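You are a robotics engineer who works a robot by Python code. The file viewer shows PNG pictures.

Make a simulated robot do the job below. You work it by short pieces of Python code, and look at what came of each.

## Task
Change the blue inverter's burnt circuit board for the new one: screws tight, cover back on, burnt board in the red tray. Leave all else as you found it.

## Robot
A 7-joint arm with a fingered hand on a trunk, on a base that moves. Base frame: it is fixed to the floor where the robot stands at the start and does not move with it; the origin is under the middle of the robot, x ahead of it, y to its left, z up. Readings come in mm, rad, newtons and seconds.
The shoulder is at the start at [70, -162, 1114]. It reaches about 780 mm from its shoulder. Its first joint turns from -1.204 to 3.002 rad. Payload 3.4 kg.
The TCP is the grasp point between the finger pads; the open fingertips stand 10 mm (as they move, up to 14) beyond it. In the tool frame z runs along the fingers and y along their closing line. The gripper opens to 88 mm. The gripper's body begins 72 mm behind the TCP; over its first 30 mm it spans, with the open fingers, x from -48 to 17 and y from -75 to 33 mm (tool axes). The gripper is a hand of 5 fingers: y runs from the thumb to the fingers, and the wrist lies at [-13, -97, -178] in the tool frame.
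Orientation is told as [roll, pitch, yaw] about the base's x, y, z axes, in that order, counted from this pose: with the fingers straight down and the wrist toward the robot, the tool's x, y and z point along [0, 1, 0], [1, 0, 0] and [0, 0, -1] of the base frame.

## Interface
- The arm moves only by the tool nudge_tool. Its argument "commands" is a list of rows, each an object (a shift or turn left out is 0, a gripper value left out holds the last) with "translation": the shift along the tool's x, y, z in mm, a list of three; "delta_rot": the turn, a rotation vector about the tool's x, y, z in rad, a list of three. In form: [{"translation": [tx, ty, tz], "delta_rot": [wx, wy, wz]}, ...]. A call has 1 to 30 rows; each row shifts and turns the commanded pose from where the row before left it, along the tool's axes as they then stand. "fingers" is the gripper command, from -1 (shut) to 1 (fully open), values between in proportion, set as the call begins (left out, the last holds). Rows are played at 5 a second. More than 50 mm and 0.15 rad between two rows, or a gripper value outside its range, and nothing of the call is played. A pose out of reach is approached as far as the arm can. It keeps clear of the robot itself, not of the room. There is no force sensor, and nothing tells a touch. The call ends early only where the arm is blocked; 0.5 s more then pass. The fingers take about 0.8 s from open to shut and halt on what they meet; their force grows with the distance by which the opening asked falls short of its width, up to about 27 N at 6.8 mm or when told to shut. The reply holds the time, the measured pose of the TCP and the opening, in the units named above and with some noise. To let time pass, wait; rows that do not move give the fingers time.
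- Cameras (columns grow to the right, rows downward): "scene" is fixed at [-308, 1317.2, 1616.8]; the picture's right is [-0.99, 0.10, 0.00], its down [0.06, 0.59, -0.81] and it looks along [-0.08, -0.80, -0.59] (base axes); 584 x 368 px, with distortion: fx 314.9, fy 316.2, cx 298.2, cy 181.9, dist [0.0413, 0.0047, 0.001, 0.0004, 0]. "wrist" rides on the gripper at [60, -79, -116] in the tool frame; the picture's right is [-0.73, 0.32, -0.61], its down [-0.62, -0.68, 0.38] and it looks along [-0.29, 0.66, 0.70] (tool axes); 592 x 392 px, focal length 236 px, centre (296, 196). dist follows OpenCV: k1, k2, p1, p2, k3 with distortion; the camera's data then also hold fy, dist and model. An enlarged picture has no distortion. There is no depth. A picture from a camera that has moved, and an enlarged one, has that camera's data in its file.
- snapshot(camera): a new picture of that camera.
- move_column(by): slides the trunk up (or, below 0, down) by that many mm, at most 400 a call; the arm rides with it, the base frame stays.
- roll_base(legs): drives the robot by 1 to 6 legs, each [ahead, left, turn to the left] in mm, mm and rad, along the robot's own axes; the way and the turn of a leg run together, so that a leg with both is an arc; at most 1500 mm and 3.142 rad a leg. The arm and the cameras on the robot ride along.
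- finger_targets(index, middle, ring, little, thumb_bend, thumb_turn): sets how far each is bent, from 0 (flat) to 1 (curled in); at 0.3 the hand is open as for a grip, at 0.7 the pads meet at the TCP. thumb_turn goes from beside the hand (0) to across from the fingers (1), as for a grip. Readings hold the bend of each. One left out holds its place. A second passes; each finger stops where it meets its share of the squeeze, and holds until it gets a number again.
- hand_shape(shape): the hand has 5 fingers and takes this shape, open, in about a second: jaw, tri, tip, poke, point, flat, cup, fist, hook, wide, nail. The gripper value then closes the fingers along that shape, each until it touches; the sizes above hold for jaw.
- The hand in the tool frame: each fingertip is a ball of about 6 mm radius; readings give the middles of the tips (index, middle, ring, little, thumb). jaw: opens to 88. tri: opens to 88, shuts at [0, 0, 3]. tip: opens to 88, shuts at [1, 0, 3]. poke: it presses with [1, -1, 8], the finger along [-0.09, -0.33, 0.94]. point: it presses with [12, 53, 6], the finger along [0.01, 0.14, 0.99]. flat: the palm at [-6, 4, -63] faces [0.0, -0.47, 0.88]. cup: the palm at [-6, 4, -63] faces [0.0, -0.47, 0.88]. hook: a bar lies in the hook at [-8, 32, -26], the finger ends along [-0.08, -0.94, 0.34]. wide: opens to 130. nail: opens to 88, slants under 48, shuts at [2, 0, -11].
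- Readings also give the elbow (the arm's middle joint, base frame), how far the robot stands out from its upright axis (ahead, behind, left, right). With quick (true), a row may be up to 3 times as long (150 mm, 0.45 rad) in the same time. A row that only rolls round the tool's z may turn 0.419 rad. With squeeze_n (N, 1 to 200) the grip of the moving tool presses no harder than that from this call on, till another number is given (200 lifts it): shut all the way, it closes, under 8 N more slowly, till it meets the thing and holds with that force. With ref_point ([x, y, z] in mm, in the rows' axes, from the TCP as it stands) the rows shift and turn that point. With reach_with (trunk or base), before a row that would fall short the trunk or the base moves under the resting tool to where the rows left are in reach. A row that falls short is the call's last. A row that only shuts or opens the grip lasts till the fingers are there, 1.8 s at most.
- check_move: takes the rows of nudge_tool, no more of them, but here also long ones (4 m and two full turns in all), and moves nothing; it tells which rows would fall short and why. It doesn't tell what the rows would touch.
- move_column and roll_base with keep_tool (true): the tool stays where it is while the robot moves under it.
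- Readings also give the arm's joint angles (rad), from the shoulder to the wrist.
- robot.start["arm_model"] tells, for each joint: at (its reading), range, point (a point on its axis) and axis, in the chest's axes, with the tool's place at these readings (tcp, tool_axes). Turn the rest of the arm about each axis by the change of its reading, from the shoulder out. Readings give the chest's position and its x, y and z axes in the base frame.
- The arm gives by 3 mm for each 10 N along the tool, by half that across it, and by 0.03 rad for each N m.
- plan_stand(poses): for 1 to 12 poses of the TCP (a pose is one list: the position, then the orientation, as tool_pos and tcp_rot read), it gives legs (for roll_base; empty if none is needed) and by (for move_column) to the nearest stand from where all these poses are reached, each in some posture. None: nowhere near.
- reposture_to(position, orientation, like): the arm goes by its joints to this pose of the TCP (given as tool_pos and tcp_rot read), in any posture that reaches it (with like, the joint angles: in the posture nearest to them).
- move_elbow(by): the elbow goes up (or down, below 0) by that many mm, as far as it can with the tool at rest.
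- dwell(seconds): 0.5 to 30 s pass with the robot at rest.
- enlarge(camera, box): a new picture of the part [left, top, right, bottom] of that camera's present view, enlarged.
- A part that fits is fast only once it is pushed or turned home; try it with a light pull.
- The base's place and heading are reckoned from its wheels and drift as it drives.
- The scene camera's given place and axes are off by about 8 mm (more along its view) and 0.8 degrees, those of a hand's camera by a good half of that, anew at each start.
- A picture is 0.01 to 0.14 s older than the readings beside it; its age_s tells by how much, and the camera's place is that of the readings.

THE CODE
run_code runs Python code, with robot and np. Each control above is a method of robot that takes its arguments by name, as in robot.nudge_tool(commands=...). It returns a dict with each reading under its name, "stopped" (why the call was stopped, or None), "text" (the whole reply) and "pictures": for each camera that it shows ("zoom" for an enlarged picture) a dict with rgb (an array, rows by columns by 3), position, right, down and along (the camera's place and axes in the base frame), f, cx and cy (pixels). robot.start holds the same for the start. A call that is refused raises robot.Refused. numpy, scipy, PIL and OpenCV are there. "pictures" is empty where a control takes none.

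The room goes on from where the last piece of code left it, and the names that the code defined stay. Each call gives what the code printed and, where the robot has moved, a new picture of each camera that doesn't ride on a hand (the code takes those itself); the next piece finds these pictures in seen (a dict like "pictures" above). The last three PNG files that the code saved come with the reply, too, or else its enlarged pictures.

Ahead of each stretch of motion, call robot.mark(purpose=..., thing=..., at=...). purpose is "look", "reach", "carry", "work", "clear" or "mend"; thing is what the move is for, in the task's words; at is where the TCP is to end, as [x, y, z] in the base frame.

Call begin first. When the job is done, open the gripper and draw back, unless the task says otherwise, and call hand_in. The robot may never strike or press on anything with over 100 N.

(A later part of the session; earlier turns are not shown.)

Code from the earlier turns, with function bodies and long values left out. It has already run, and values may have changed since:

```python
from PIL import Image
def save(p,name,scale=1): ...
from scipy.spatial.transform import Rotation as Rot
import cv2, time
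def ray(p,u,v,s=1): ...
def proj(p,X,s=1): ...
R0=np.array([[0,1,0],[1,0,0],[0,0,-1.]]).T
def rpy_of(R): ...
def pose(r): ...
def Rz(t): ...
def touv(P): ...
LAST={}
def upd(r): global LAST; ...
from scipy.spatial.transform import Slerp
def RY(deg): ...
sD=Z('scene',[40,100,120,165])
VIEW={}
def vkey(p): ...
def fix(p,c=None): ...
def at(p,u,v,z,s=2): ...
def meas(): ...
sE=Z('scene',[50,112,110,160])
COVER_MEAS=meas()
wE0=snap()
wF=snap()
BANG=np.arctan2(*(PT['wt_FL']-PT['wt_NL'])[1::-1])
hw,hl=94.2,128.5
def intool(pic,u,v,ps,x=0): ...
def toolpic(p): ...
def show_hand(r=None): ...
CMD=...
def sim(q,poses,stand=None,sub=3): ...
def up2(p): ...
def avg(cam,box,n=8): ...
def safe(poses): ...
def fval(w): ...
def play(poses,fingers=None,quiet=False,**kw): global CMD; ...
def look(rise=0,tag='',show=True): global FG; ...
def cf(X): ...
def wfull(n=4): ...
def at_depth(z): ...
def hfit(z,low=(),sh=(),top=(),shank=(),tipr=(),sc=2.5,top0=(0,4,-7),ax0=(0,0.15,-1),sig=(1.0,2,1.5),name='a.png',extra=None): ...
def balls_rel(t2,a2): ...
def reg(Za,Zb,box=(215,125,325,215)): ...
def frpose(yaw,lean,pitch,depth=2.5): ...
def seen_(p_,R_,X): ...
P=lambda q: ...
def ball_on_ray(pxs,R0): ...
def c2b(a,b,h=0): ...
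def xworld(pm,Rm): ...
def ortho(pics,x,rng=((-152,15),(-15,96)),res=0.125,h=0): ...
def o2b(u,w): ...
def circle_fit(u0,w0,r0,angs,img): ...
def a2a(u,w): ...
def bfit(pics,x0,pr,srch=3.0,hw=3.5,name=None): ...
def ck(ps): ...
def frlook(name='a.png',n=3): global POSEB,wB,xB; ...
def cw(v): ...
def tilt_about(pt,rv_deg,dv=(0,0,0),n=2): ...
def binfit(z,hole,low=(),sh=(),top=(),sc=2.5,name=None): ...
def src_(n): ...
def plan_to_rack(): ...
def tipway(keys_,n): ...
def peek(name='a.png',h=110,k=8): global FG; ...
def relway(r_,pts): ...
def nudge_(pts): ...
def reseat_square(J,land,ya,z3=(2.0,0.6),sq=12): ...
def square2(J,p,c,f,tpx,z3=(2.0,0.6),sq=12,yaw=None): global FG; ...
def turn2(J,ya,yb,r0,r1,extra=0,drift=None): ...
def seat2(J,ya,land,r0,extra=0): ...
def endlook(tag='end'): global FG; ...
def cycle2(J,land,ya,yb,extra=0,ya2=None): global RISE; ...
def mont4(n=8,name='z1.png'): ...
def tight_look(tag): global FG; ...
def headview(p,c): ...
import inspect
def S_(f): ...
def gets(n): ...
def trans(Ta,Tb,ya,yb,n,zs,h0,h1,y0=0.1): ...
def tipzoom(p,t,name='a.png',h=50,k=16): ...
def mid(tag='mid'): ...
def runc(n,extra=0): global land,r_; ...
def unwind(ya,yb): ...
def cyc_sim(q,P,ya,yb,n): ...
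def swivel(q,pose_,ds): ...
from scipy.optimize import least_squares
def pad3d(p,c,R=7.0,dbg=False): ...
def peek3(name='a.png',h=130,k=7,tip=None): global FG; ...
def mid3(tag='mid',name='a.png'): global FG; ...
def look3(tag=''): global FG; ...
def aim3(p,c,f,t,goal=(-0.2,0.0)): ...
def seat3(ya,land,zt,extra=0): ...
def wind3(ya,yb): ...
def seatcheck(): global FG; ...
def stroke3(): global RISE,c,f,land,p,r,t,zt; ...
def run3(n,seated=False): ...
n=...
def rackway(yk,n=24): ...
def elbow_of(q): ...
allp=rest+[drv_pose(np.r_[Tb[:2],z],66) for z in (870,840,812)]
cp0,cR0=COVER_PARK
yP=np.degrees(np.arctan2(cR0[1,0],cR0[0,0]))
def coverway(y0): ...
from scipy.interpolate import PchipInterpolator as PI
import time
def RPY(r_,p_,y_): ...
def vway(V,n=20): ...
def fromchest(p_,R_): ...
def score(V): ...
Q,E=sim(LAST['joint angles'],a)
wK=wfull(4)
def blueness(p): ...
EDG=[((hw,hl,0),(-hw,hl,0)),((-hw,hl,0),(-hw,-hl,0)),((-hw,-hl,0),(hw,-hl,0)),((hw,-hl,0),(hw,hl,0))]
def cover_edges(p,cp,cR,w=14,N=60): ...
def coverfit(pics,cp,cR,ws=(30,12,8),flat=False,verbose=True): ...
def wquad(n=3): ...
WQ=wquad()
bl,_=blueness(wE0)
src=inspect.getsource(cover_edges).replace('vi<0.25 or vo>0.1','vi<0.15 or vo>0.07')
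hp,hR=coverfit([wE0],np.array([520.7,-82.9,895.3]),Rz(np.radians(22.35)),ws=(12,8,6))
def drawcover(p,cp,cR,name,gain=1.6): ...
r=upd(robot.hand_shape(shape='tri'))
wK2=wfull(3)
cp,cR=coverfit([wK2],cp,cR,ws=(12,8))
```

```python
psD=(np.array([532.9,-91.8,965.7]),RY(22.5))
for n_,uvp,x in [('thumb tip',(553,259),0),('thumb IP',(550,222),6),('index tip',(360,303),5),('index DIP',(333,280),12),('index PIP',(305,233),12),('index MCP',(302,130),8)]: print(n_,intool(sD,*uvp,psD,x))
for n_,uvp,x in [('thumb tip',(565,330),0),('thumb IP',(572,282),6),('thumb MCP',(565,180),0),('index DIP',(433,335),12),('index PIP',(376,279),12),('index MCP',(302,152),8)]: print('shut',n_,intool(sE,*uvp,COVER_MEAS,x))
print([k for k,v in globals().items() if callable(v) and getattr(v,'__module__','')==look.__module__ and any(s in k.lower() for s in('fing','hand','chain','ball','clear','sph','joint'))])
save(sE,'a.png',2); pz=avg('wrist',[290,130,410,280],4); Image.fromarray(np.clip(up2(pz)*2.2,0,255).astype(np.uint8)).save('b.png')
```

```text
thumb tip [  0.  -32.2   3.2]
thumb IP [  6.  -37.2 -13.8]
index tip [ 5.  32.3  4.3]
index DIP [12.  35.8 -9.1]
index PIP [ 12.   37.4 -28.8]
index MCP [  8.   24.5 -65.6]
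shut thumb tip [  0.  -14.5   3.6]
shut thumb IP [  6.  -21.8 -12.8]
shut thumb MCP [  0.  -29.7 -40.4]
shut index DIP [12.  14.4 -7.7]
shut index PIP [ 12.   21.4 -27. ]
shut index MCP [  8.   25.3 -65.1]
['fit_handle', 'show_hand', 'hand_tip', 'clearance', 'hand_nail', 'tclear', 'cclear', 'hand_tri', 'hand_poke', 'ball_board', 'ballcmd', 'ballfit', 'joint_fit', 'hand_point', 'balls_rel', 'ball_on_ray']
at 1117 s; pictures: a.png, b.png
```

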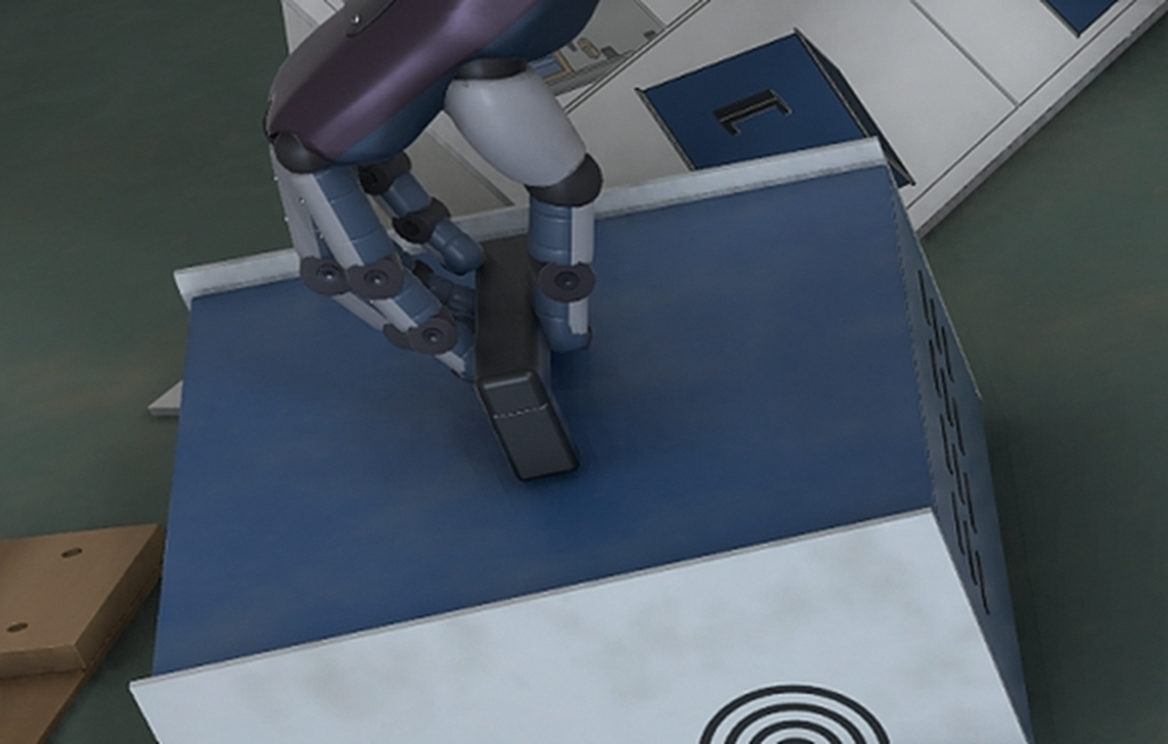

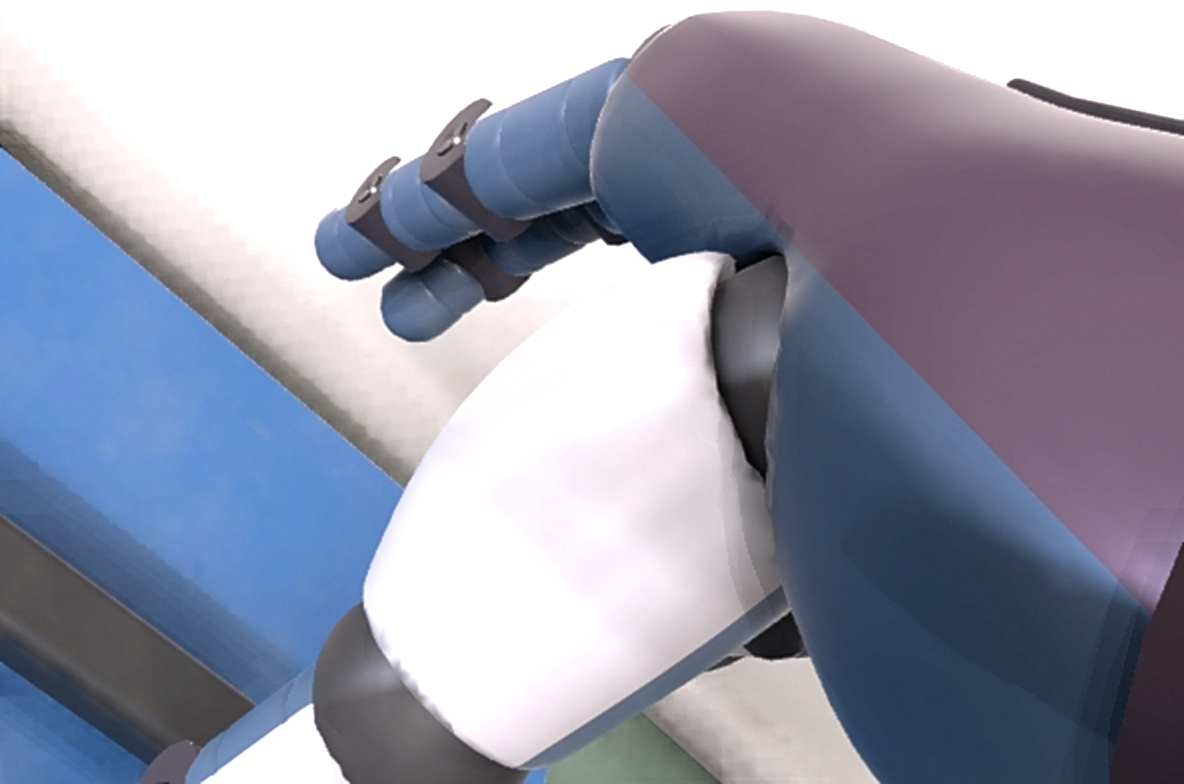

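```python
def mavg(n=8):
    """mean of several pose readings, taken with still pictures"""
    P_=[];R_=[]
    for i in range(n):
        r=robot.snapshot(camera='wrist'); 
        if 'tool_pos' not in r: return meas()
        q=pose(r); P_.append(q[0]); R_.append(q[1])
    return np.mean(P_,0),Rot.from_matrix(np.array(R_)).mean().as_matrix()
def intoolpose(p,cp,cR):
    """cover pose in the tool frame, from the picture it was fitted in"""
    f_,t_=fix(p),toolpic(p); F=np.array([f_['right'],f_['down'],f_['along']]); T=np.array([t_['right'],t_['down'],t_['along']]); M=T.T@F
    return np.array(t_['position'])+M@(cp-np.array(f_['position'])),M@cR
ct,Rt=intoolpose(wK2,cp,cR); print('cover in tool',ct,np.degrees(Rot.from_matrix(Rt@R0).as_rotvec()))
# tool pose (relative to now) that puts the cover centre at (0,0,17.5) with square axes
dR=Rt@R0; GR=CMD[1]@dR; Gp=CMD[0]+CMD[1]@(ct-dR@np.array([0,0,17.5])); print(Gp,np.degrees(rpy_of(GR)))
ps=[(Gp+[0,0,z_],GR) for z_ in (50,33,19,10,5)]; safe(ps); play(ps,fingers=fval(44),squeeze_n=18); show_hand()
w=wfull(3); cp,cR=coverfit([w],cp,cR,ws=(20,10,8)); ct,Rt=intoolpose(w,cp,cR); print('cover in tool',ct,np.degrees(Rot.from_matrix(Rt@R0).as_rotvec()),meas()[0]-CMD[0]); save(w,'a.png',2)
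```

```text
cover in tool [ 3.15 -2.25 85.  ] [ 1.15 -0.06  0.33]
[741.47  34.95 897.5 ] [-0.07  1.15  8.91]
 t 1120.7 errz 4.2 bend [0.5, 0.5, 0.95, 0.96, 0.52, 1.0] tips [[7.2, 28.2, 2.6], [-7.0, 27.8, 3.2], [-20.7, -5.8, -46.1], [-29.7, -6.6, -52.5], [-0.6, -28.2, 3.3]] w 42.7
cover [742.65  34.06 883.83] yaw 9.75 pitch 0.15 roll -0.20 n [47 17 36 31] res [0.15, 0.11, 0.06, 0.49]
cover in tool [-0.51 -0.42 21.75] [-0.3  -0.21 -0.22] [-2.47  0.55  4.2 ]
at 1121 s; pictures: scene, a.png
```

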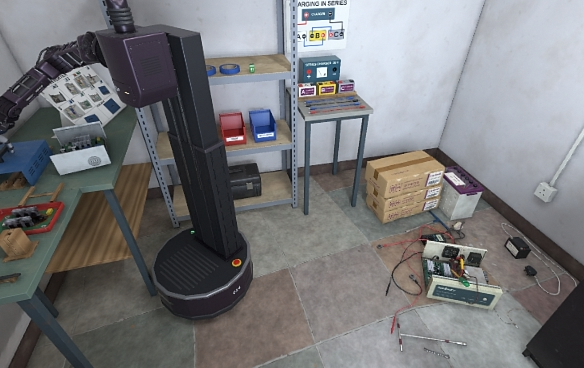

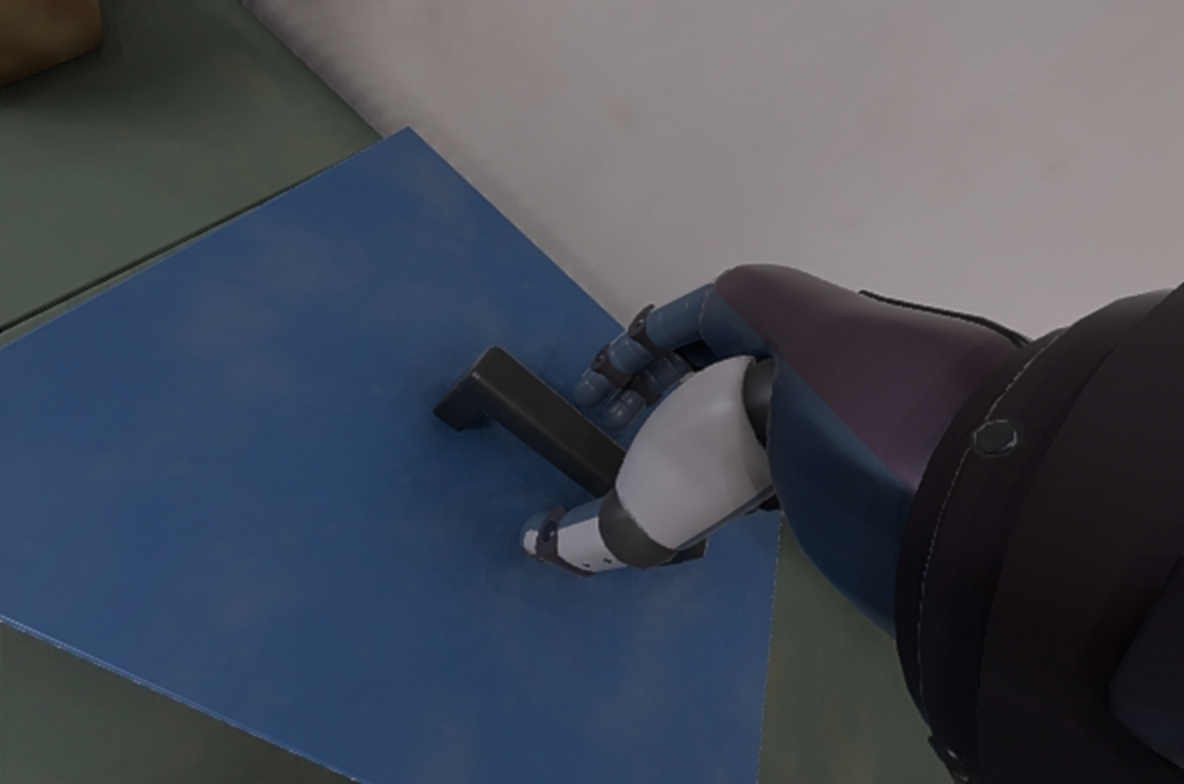

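```python
G_=(Gp+[-0.3,-0.5,0.8],GR); play([G_]); play([G_],fingers=-1,squeeze_n=20); show_hand()
def inhand(tag='',n=3,verbose=False):
    global ct,Rt,cp,cR
    w=wfull(n); f_,t_=fix(w),toolpic(w); F=np.array([f_['right'],f_['down'],f_['along']]); T=np.array([t_['right'],t_['down'],t_['along']]); M=T.T@F
    cp,cR=np.array(f_['position'])+M.T@(ct-np.array(t_['position'])),M.T@Rt
    cp,cR=coverfit([w],cp,cR,ws=(30,14,8,6),verbose=True); ct,Rt=intoolpose(w,cp,cR); print(tag,'  in tool',ct,np.degrees(Rot.from_matrix(Rt@R0).as_rotvec()),'err',meas()[0]-CMD[0],'w',LAST['width']); return w
ct=ct-[0,0,4]; w=inhand('closed')
robot.mark(purpose='carry',thing='cover',at=[521.0,-84.0,913.0])
nudge_([(0,0,3),(0,0,8),(0,0,14),(0,0,20)]); show_hand(); w=inhand('lifted'); save(w,'a.png',2)
s=avg('scene',[0,115,66,200],6); save(s,'b.png',2)
```

```text
t 1121.3 errz 5.4 t 1123.8 errz 5.7 bend [0.7, 0.72, 1.0, 1.0, 0.67, 1.0] tips [[11.1, 4.9, 1.7], [-7.8, 4.1, -1.0], [-21.8, -6.1, -51.7], [-29.6, -6.3, -57.2], [-0.4, -4.1, 0.1]] w 5.7
cover [744.36  36.57 892.06] yaw 19.00 pitch 1.54 roll 2.83 n [42 10 34 34] res [0.1, 0.09, 0.12, 0.34]
closed   in tool [2.44 2.51 9.52] [ 1.05  2.65 -9.68] err [-0.57  1.15  5.7 ] w 5.7
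 t 1125.6 errz 5.5 bend [0.7, 0.72, 1.0, 1.0, 0.69, 1.0] tips [[8.2, 5.7, 1.8], [-7.8, 4.1, -1.0], [-20.6, -4.4, -55.0], [-30.4, -4.8, -58.4], [-1.6, -4.0, 0.5]] w 4.4
cover [746.51  34.51 912.77] yaw 18.79 pitch -1.88 roll 1.15 n [44 15 31 35] res [0.15, 0.06, 0.11, 0.3]
lifted   in tool [0.36 4.9  9.52] [-2.28  1.27 -9.33] err [-0.17 -0.15  5.5 ] w 4.4
at 1126 s; pictures: scene, a.png, b.png
```

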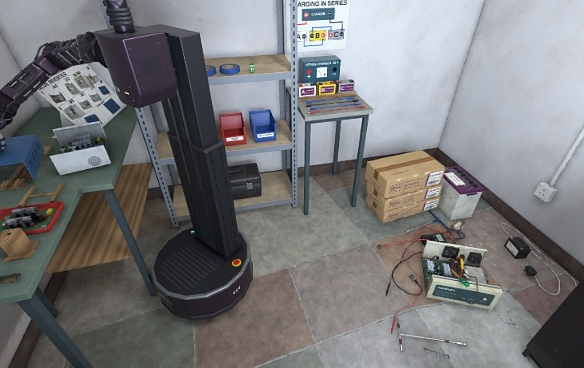

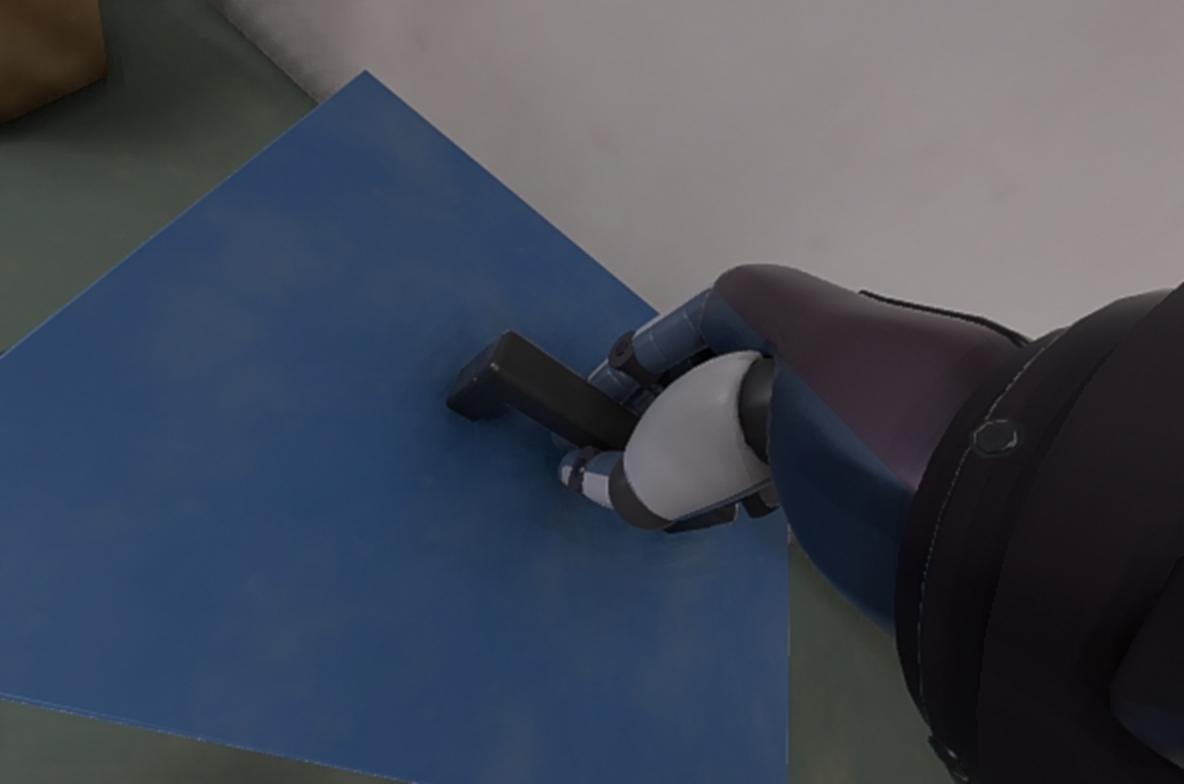

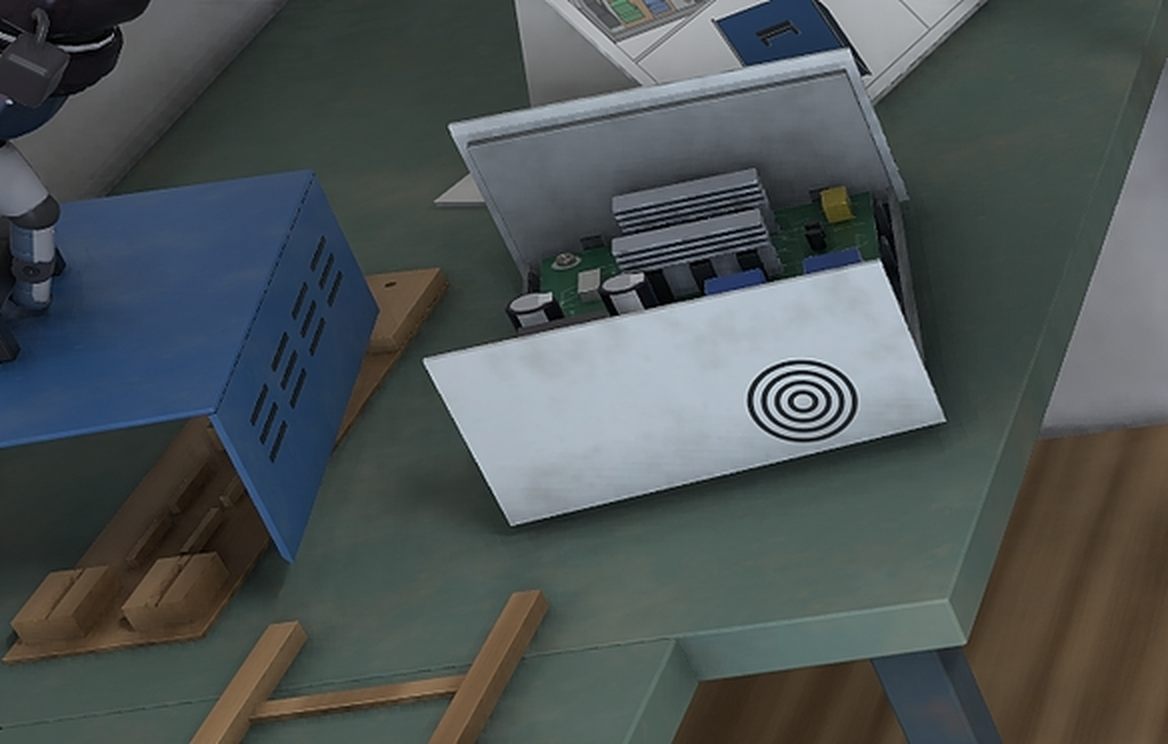

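```python
print('wall foot',[np.round(touv(at(wK,*q,802.5))) for q in ((135,8),(350,208),(720,535),(890,685))])
for s_ in [(-1,1),(-1,-1),(1,1),(1,-1)]:
    for z_ in (0,-82): P_=cp+cR@[s_[0]*hw,s_[1]*hl,z_]; print(s_,np.round(touv(P_)),round(P_[2]),end=' | ')
    print()
HOME=np.array([521.6,-84.5,896.0]); HYAW=22.6; HR=Rz(np.radians(HYAW))
def tool_for(c_,R_):
    """tool pose (measured frame) that puts the held cover at (c_,R_)"""
    RT=R_@Rt.T; return c_-RT@ct,RT
def cmd_to(c_,R_):
    """command that moves the cover from its fitted pose (cp,cR) to (c_,R_)"""
    dR=R_@cR.T; T_=cp-CMD[1]@ct; T2_=c_-dR@CMD[1]@ct; return CMD[0]+(T2_-T_),dR@CMD[1]
K=np.array([[0,*cp],[0.12,cp[0]-1,cp[1],935],[0.27,cp[0]-6,cp[1]-2,985],[0.40,cp[0]-28,cp[1]-14,1012],[0.6,630,-28,1016],[0.82,545,-73,1014],[1,*HOME[:2],1003]]); F=PI(K[:,0],K[:,1:]); n=24
sl=Slerp([0,0.25,0.8,1],Rot.from_matrix([cR,cR,HR,HR]))
ps=[cmd_to(F(u),sl(u).as_matrix()) for u in np.arange(1,n+1)/n]
print(np.round([np.r_[cf(F(u)),np.degrees(rpy_of(q[1]))] for u,q in zip(np.arange(1,n+1)/n,ps)],1)[::2])
allp=ps+[(ps[-1][0]-[0,0,z_],ps[-1][1]) for z_ in (30,60,90,115)]
Q,E=sim(LAST['joint angles'],allp); print('E %.1f dq %.2f'%(E.max(),abs(np.diff(Q,axis=0)).max()),np.round(Q[n-1],2),np.round(Q[-1],2),ck(allp))
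```

```text
Traceback (most recent call last):
  File "code575", line 1, in <module>
    print('wall foot',[np.round(touv(at(wK,*q,802.5))) for q in ((135,8),(350,208),(720,535),(890,685))])
                                ~~~~^^^^^^^^^^^^^^^^^
  File "code10", line 3, in touv
    def touv(P): return np.array([P[0]*c7+P[1]*s7,-P[0]*s7+P[1]*c7])
                                  ~~~~^~~
TypeError: unsupported operand type(s) for *: 'float' and 'function'
at 1126 s; pictures: none, as the robot has not moved
```

```python
tuv=lambda P_: (Rz(-BANG)@np.r_[P_[:2],0])[:2]
print('wall foot',[np.round(tuv(at(wK,*q,802.5))) for q in ((135,8),(350,208),(720,535),(890,685))])
for s_ in [(-1,1),(-1,-1),(1,1),(1,-1)]:
    for z_ in (0,-82): P_=cp+cR@[s_[0]*hw,s_[1]*hl,z_]; print(s_,np.round(tuv(P_)),round(P_[2]),end=' | ')
    print()
HOME=np.array([521.6,-84.5,896.0]); HYAW=22.6; HR=Rz(np.radians(HYAW))
def cmd_to(c_,R_):
    """command that moves the cover from its fitted pose (cp,cR) to (c_,R_)"""
    dR=R_@cR.T; T_=cp-CMD[1]@ct; T2_=c_-dR@CMD[1]@ct; return CMD[0]+(T2_-T_),dR@CMD[1]
K=np.array([[0,*cp],[0.12,cp[0]-1,cp[1],935],[0.27,cp[0]-6,cp[1]-2,985],[0.40,cp[0]-28,cp[1]-14,1012],[0.6,630,-28,1016],[0.82,545,-73,1014],[1,*HOME[:2],1003]]); F=PI(K[:,0],K[:,1:]); n=24
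sl=Slerp([0,0.25,0.8,1],Rot.from_matrix([cR,cR,HR,HR]))
ps=[cmd_to(F(u),sl(u).as_matrix()) for u in np.arange(1,n+1)/n]
print(np.round([np.r_[cf(F(u)),np.degrees(rpy_of(q[1]))] for u,q in zip(np.arange(1,n+1)/n,ps)],1)[::2])
allp=ps+[(ps[-1][0]-[0,0,z_],ps[-1][1]) for z_ in (30,60,90,115)]
Q,E=sim(LAST['joint angles'],allp); print('E %.1f dq %.2f'%(E.max(),abs(np.diff(Q,axis=0)).max()),np.round(Q[n-1],2),np.round(Q[-1],2),ck(allp))
```

```text
wall foot [array([906., 274.]), array([900., 108.]), array([ 901., -300.]), array([ 902., -585.])]
(-1, 1) [627.  43.] 912 | (-1, 1) [629.  45.] 830 | 
(-1, -1) [ 677. -209.] 907 | (-1, -1) [ 679. -207.] 825 | 
(1, 1) [812.  80.] 918 | (1, 1) [814.  82.] 837 | 
(1, -1) [ 862. -172.] 913 | (1, -1) [ 864. -170.] 831 | 
[[ 186.4  -46.5  918.8   -0.1    1.2    8.9]
 [ 185.6  -46.9  936.2   -0.1    1.2    8.9]
 [ 183.4  -47.   964.7   -0.1    1.2    8.9]
 [ 178.3  -46.8  990.7   -0.2    1.3    9.2]
 [ 161.9  -45.  1009.7   -0.4    1.5    9.8]
 [ 132.5  -41.8 1014.    -0.6    1.8   10.3]
 [  86.   -36.8 1015.6   -0.9    2.    10.9]
 [  42.9  -32.3 1016.    -1.1    2.3   11.5]
 [   0.9  -28.3 1015.5   -1.3    2.5   12. ]
 [ -33.3  -25.2 1014.4   -1.5    2.8   12.6]
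 [ -52.1  -23.8 1012.1   -1.5    2.8   12.7]
 [ -64.5  -23.  1006.5   -1.5    2.8   12.7]]
E 0.0 dq 0.13 [ 0.73  2.18 -1.77  2.4   0.04 -0.57  1.9 ] [ 1.    1.82 -2.26  2.13 -0.34 -0.71  2.22] every row is in reach
at 1126 s; pictures: scene
```

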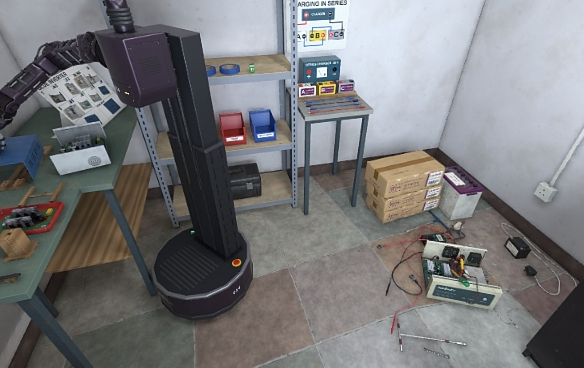

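```python
safe(ps); play(ps); show_hand(); print(LAST['joint angles'])
w=inhand('hover'); wHV=w; save(w,'a.png',2)
SB=[28,98,128,178]
s=avg('scene',SB,8); sHV=s; save(s,'b.png',2)
```

```text
t 1131.4 errz 1.9 bend [0.71, 0.72, 1.0, 1.0, 0.68, 1.0] tips [[6.5, 4.8, 2.1], [-8.7, 3.4, 0.5], [-20.6, -4.4, -55.0], [-30.4, -4.8, -58.4], [-0.1, -4.0, -0.2]] w 5.3
[0.773, 2.183, -1.812, 2.391, 0.009, -0.557, 1.892]
cover [ 520.57  -87.49 1000.6 ] yaw 19.73 pitch -0.06 roll 4.16 n [44 16 29 35] res [0.09, 0.09, 0.26, 0.27]
hover   in tool [0.87 4.52 8.76] [-1.94  5.26 -6.83] err [-0.76 -2.25  1.93] w 5.3
at 1131 s; pictures: scene, a.png, b.png
```

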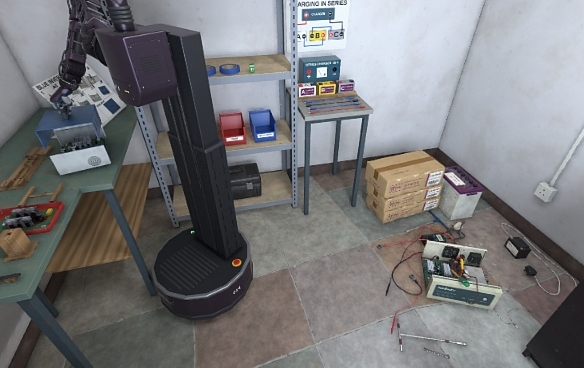

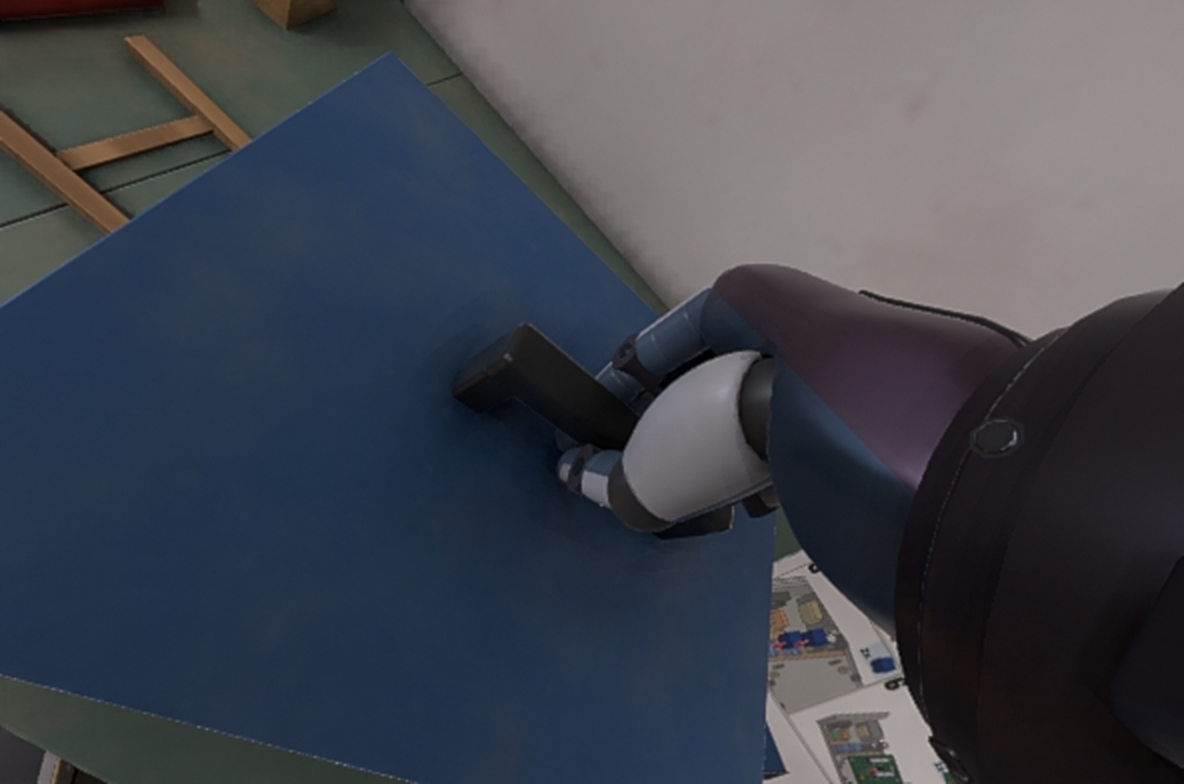

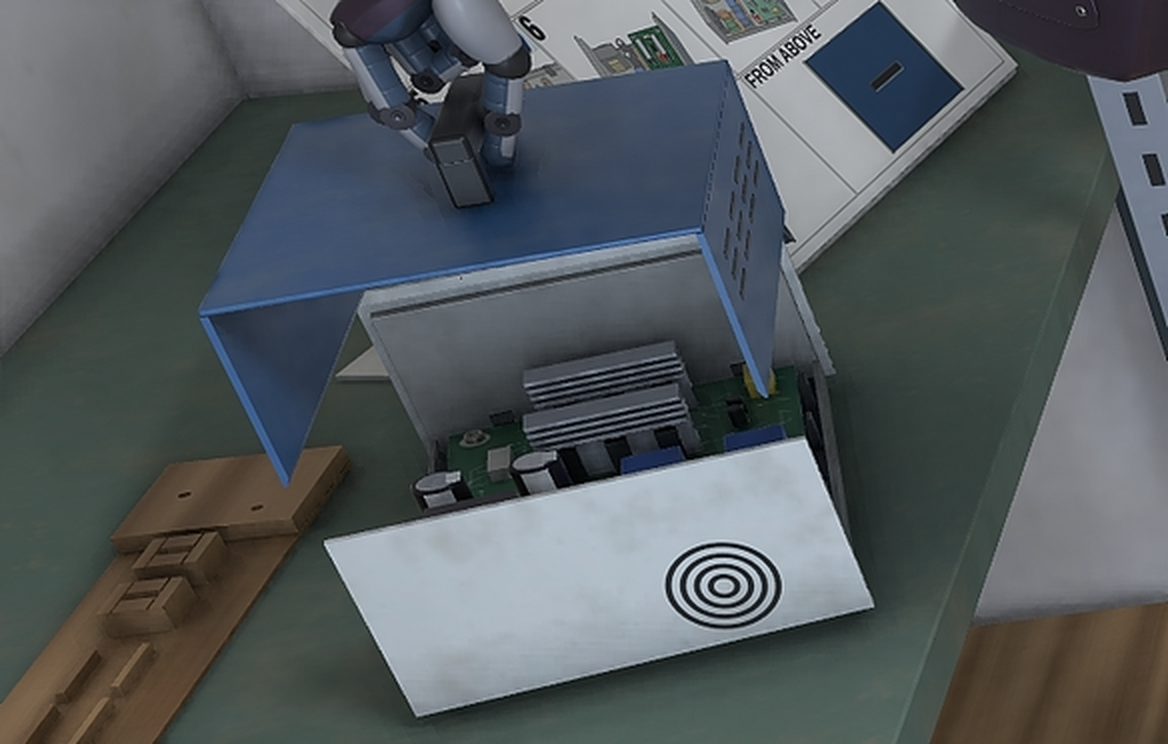

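```python
for i in range(2): time.sleep(0.5); w=inhand('rest?',n=2)
print(robot.snapshot(camera='wrist').get('time_s'))
ims=[]
for bx in ([84,132,104,146],[46,141,66,155]):
    s=avg('scene',bx,8); ims.append(np.clip(s['rgb']*1.2,0,255).astype(np.uint8))
Image.fromarray(np.hstack(ims)).resize((1752,552),Image.BICUBIC).save('a.png')
s=avg('scene',[82,110,108,136],8); save(s,'b.png',2)
```

```text
cover [ 520.58  -87.48 1000.61] yaw 19.74 pitch -0.06 roll 4.15 n [44 16 29 35] res [0.1, 0.07, 0.28, 0.27]
rest?   in tool [0.87 4.53 8.75] [-1.94  5.25 -6.84] err [-0.76 -2.25  1.93] w 5.3
cover [ 520.57  -87.48 1000.61] yaw 19.74 pitch -0.06 roll 4.15 n [44 16 28 35] res [0.09, 0.08, 0.28, 0.3]
rest?   in tool [0.87 4.53 8.75] [-1.95  5.25 -6.83] err [-0.76 -2.25  1.93] w 5.3
None
at 1131 s; pictures: a.png, b.png
```

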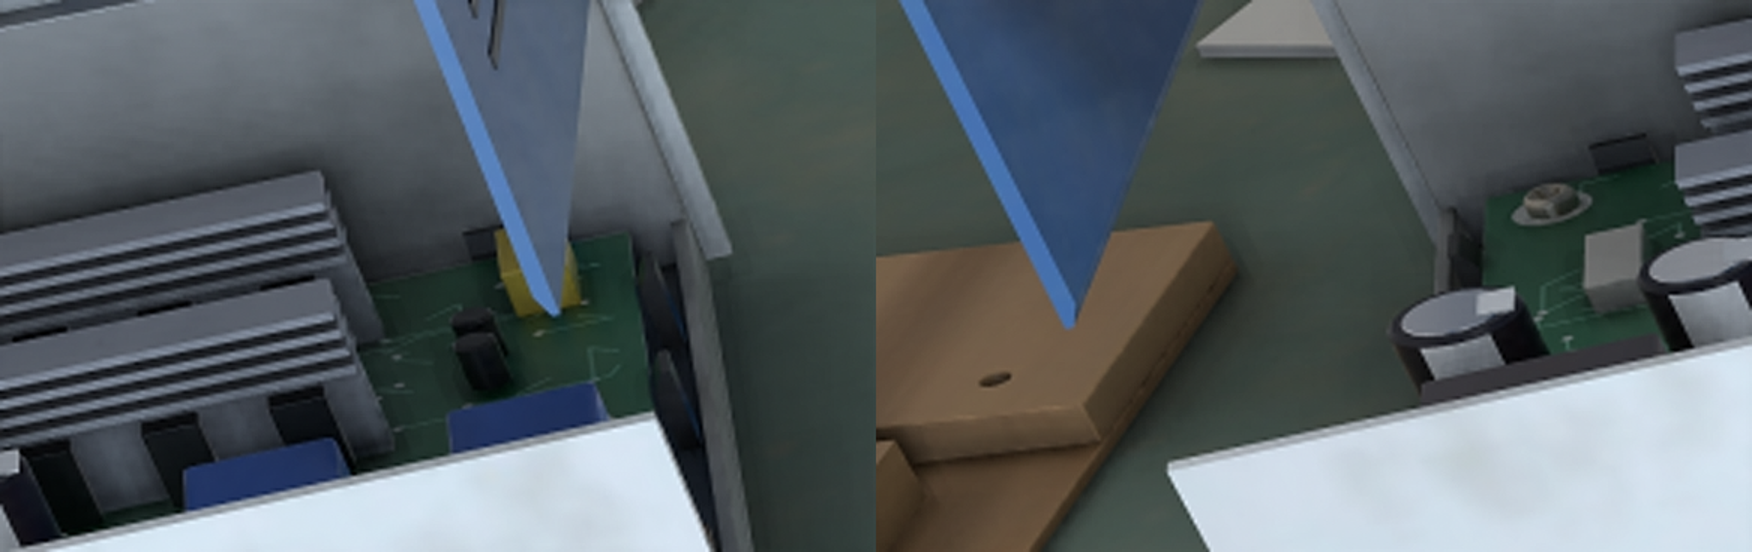

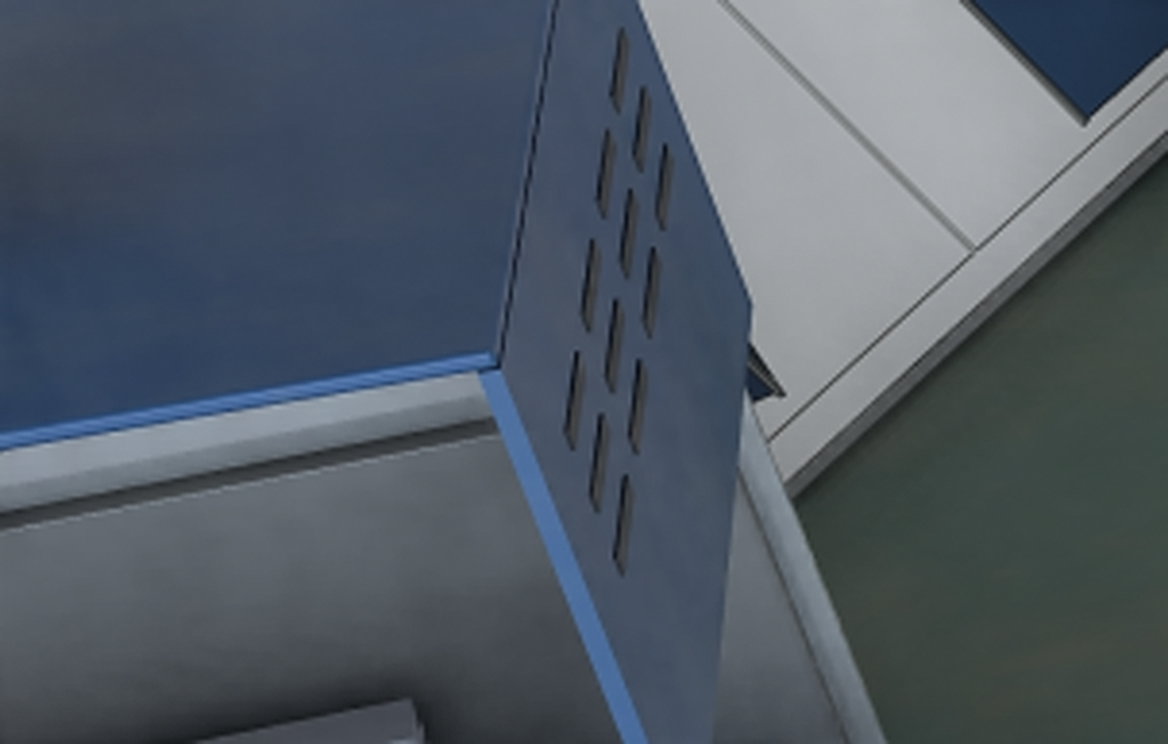

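```python
def sedges(p,cp,cR,E,w=8,N=30):
    f_=fix(p); bl,a=blueness(p); H,W=bl.shape; out=[]
    for k,(A,B,I_) in enumerate(E):
        A=np.array(A,float);B=np.array(B,float)
        for u in (np.arange(N)+0.5)/N*0.9+0.05:
            X=cp+cR@(A+(B-A)*u); q=np.array(proj(f_,X,2)); t_=np.array(proj(f_,X+cR@(B-A)*0.002,2))-q; n_=np.array([-t_[1],t_[0]])/np.linalg.norm(t_)
            if n_@(np.array(proj(f_,X+cR@np.array(I_,float),2))-q)>0: n_=-n_
            s=np.arange(-w,w+.01,0.25); P_=(q+s[:,None]*n_).astype(np.float32)
            if P_.min()<2 or P_[:,0].max()>W-3 or P_[:,1].max()>H-3: continue
            v=cv2.remap(bl,P_[None,:,0],P_[None,:,1],cv2.INTER_LINEAR)[0]
            if v[:16].max()<0.11 or v[-6:].mean()>0.06: continue
            ch=cv2.remap(a,P_[None,:,0],P_[None,:,1],cv2.INTER_LINEAR)[0]; d=ch[:,2]-ch[:,0]-0.12*ch[:,0]; g=np.diff(d); j=int(np.argmax(d[::-1]>d[-6:].mean()+12)); j=len(d)-1-j
            if j<6 or j>len(d)-6: continue
            m=(d[max(0,j-8):j+1].max()+d[-6:].mean())/2; j=len(d)-1-int(np.argmax(d[::-1]>m))
            out.append((k,q+n_*(s[j]+0.25*(d[j]-m)/(d[j]-d[j+1]+1e-9))))
    return out
SE_TOP=[((hw,hl,0),(hw,-hl,0),(-1,0,0)),((hw,-hl,0),(-hw,-hl,0),(0,1,0))]
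SE_ALL=SE_TOP+[((hw,hl,0),(hw,hl,-82),(-1,0,0)),((-hw,-hl,0),(-hw,-hl,-82),(0,1,0)),((-hw,hl,-82),(-hw,-hl,-82),(0,0,1)),((hw,hl,-82),(hw,-hl,-82),(0,0,1)),((hw-3,hl,-3),(-hw+3,hl,-3),(0,0,1)),((-hw+3,hl,-3),(-hw+3,hl,-76),(-1,0,0))]
im=np.ascontiguousarray(np.clip(up2(sHV),0,255).astype(np.uint8)); f_=fix(sHV)
def wire(im,f_,c_,R_,col):
    for A,B,_ in SE_ALL+[((-hw,hl,0),(-hw,-hl,0),0),((-hw,hl,0),(hw,hl,0),0)]:
        a_,b_=[tuple(int(round(x*16)) for x in proj(f_,c_+R_@np.array(P_,float),2)) for P_ in (A,B)]; cv2.line(im,a_,b_,col,1,cv2.LINE_AA,4)
wire(im,f_,cp,cR,(255,255,0)); Image.fromarray(im).save('a.png')
im=np.ascontiguousarray(np.clip(up2(sE),0,255).astype(np.uint8)); wire(im,fix(sE),HOME,HR,(255,255,0)); Image.fromarray(im).save('b.png')
print(vkey(sE) in VIEW,vkey(sHV) in VIEW)
for nm,p_,q in (('old',sE,(130,683)),('now',sHV,(324,541))): print(nm,'left frame far top corner',at(p_,*q,902))
```

```text
False False
old left frame far top corner [556.75  74.04 902.  ]
now left frame far top corner [557.11  73.84 902.  ]
at 1131 s; pictures: a.png, b.png
```

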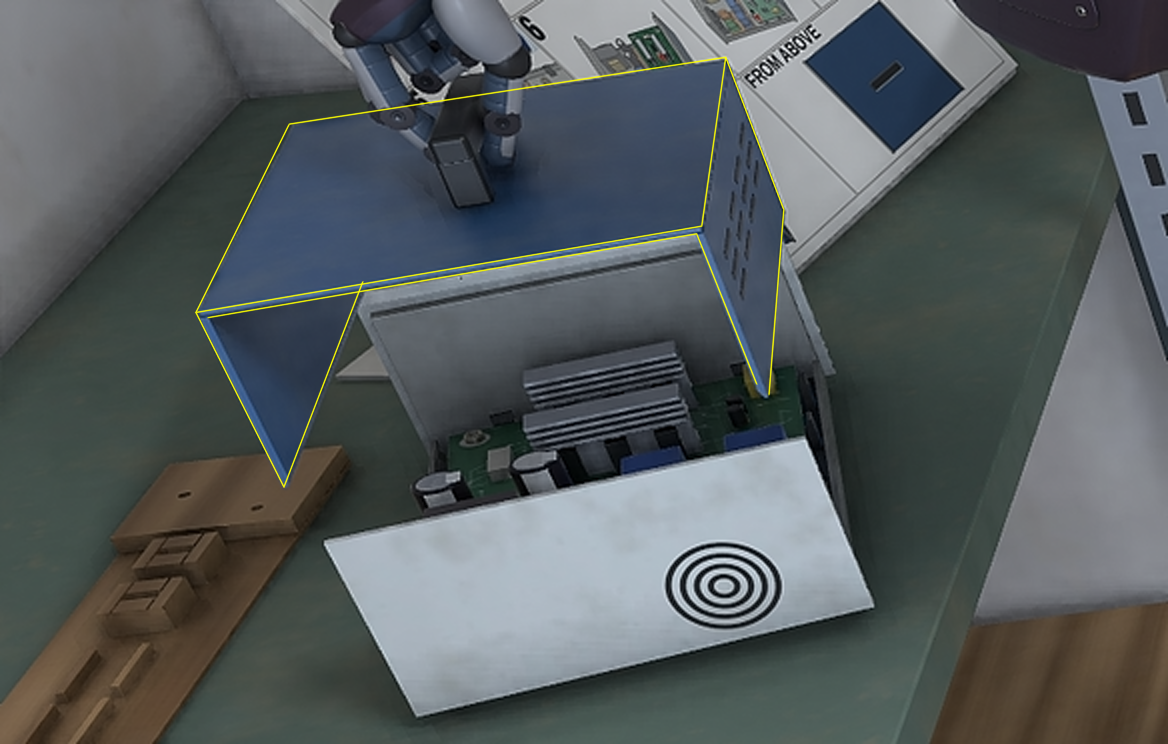

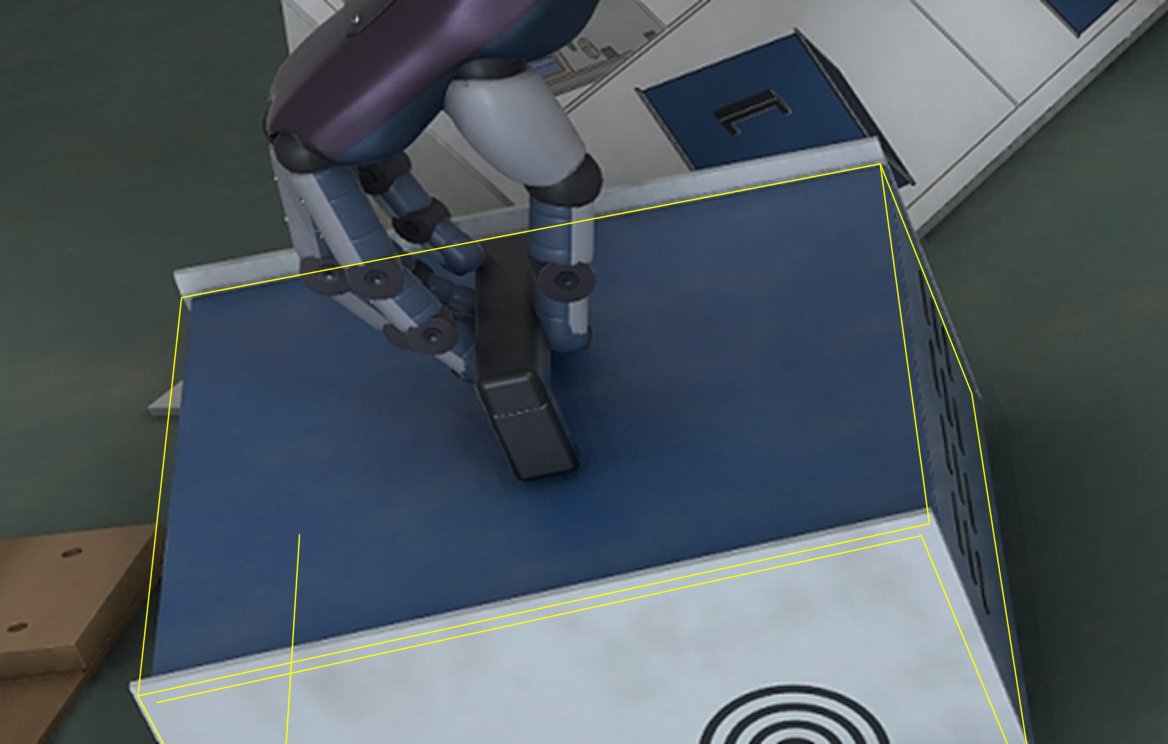

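```python
HOME=np.array([520.5,-85.0,896.0]); HYAW=22.75; HR=Rz(np.radians(HYAW))
def rel_home():
    d=HR.T@(cp-HOME); e=np.degrees(Rot.from_matrix(HR.T@cR).as_rotvec()); B_=[HR.T@(cp+cR@[sa*hw,sb*hl,-82]-HOME) for sa in (1,-1) for sb in (1,-1)]
    print('  vs home: far %.1f left %.1f up %.1f'%tuple(d),'| roll %.2f pitch %.2f yaw %.2f'%tuple(e),'| feet',[np.round(b-[sa*hw,sb*hl,6],1).tolist() for b,(sa,sb) in zip(B_,[(1,1),(1,-1),(-1,1),(-1,-1)])]); return d,e
rel_home()
def smooth_to(P1,n):
    p0,R_0=CMD[0].copy(),CMD[1].copy(); rv=Rot.from_matrix(R_0.T@P1[1]).as_rotvec(); out=[]
    for k in range(1,n+1):
        u=k/n; h=u*u*(3-2*u); out.append((p0+(P1[0]-p0)*h,R_0@Rot.from_rotvec(rv*h).as_matrix()))
    return out
ps=smooth_to(cmd_to(np.r_[HOME[:2],996],HR),6); safe(ps); play(ps); w=inhand('levelled'); rel_home(); show_hand()
s=avg('scene',SB,6); im=np.ascontiguousarray(np.clip(up2(s),0,255).astype(np.uint8)); wire(im,fix(s),cp,cR,(255,255,0)); Image.fromarray(im).save('a.png')
```

```text
vs home: far -0.9 left -2.3 up 104.6 | roll 4.15 pitch -0.17 yaw -3.01 | feet [[6.1, -1.9, 26.2], [-7.4, -0.8, 7.6], [6.4, 8.0, 26.0], [-7.1, 9.1, 7.4]]
 t 1132.9 errz 1.1cover [520.33 -84.72 997.12] yaw 23.57 pitch -0.79 roll 1.42 n [43 15 31 35] res [0.1, 0.05, 0.16, 0.23]
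levelled   in tool [1.48 4.35 8.98] [-2.5   7.01 -7.42] err [-1.03 -3.53  1.06] w 5.2
  vs home: far -0.1 left 0.3 up 101.1 | roll 1.43 pitch -0.78 yaw 0.83 | feet [[-0.8, 3.7, 17.6], [2.9, 3.8, 11.3], [-0.8, 1.0, 15.0], [2.9, 1.1, 8.7]]
 bend [0.71, 0.71, 1.0, 1.0, 0.68, 1.0] tips [[6.5, 4.8, 2.1], [-8.7, 3.4, 0.5], [-20.6, -4.4, -55.0], [-30.4, -4.8, -58.4], [-0.1, -4.0, -0.2]] w 5.2
at 1133 s; pictures: scene, a.png
```

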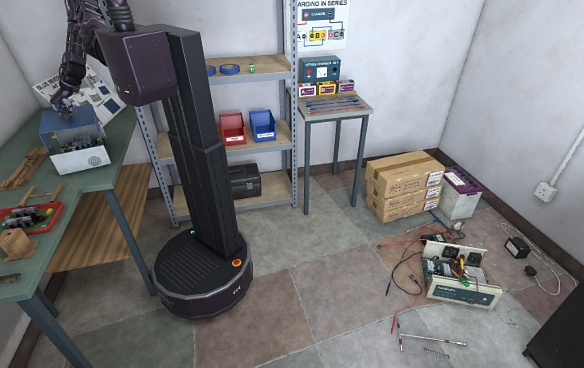

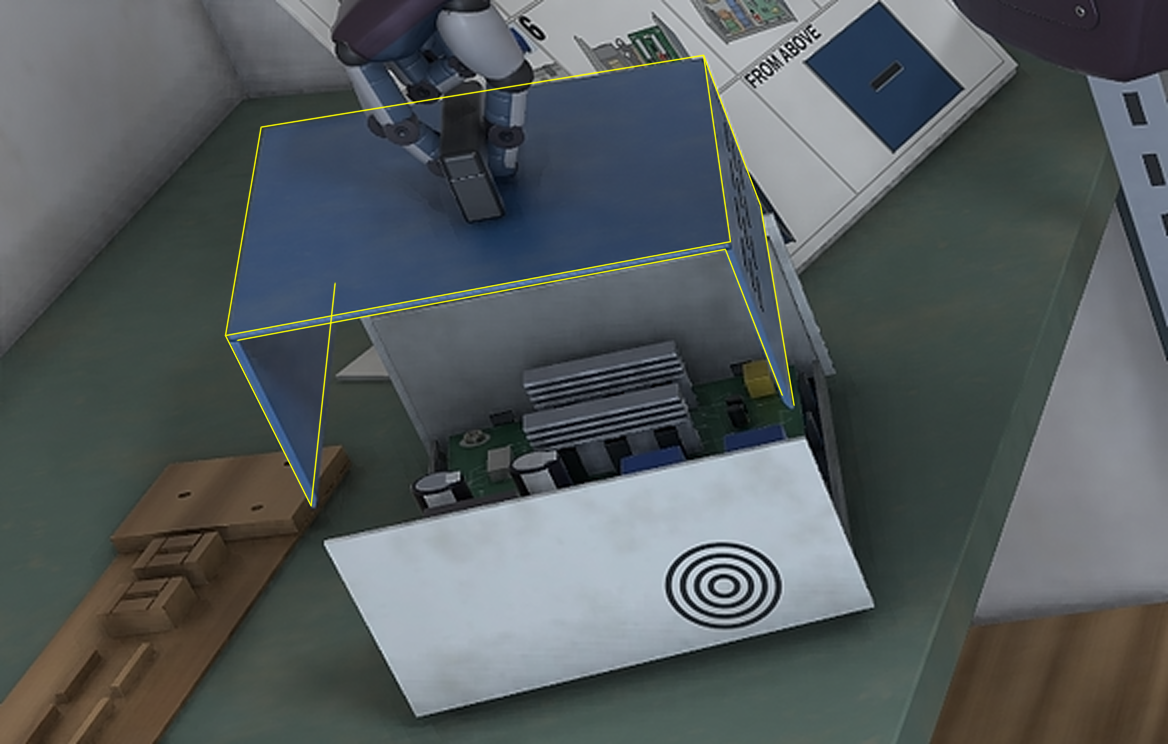

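```python
def step_home(up,n=4,g=(1.4,1.1,0.9),lat=1.0):
    e=Rot.from_matrix(HR.T@cR).as_rotvec(); Rg=HR@Rot.from_rotvec(e*(1-np.array(g))).as_matrix(); d=cp-HOME
    ps=smooth_to(cmd_to(np.r_[HOME[:2]+d[:2]*(1-lat),HOME[2]+up],Rg),n); safe(ps); play(ps); w=inhand('up %.0f'%up); d,e=rel_home(); return w,d,e
def sview(name='a.png',box=None,wires=False):
    s=avg('scene',box or [42,104,112,160],6); im=np.ascontiguousarray(np.clip(up2(s)*1.1,0,255).astype(np.uint8))
    if wires: wire(im,fix(s),cp,cR,(255,255,0))
    Image.fromarray(im).save(name)
w,d,e=step_home(90.5); sview()
```

```text
t 1133.9 errz 2.0cover [521.91 -83.44 984.89] yaw 22.91 pitch -0.47 roll 0.51 n [43 16 34 35] res [0.07, 0.06, 0.17, 0.26]
up 90   in tool [1.8  4.39 8.94] [-2.9   7.86 -7.73] err [ 0.02 -2.35  2.03] w 5.2
  vs home: far 1.9 left 0.9 up 88.9 | roll 0.51 pitch -0.47 yaw 0.16 | feet [[2.2, 1.9, 2.8], [2.9, 1.9, 0.5], [2.2, 1.4, 1.3], [2.9, 1.4, -1.0]]
at 1134 s; pictures: scene, a.png
```

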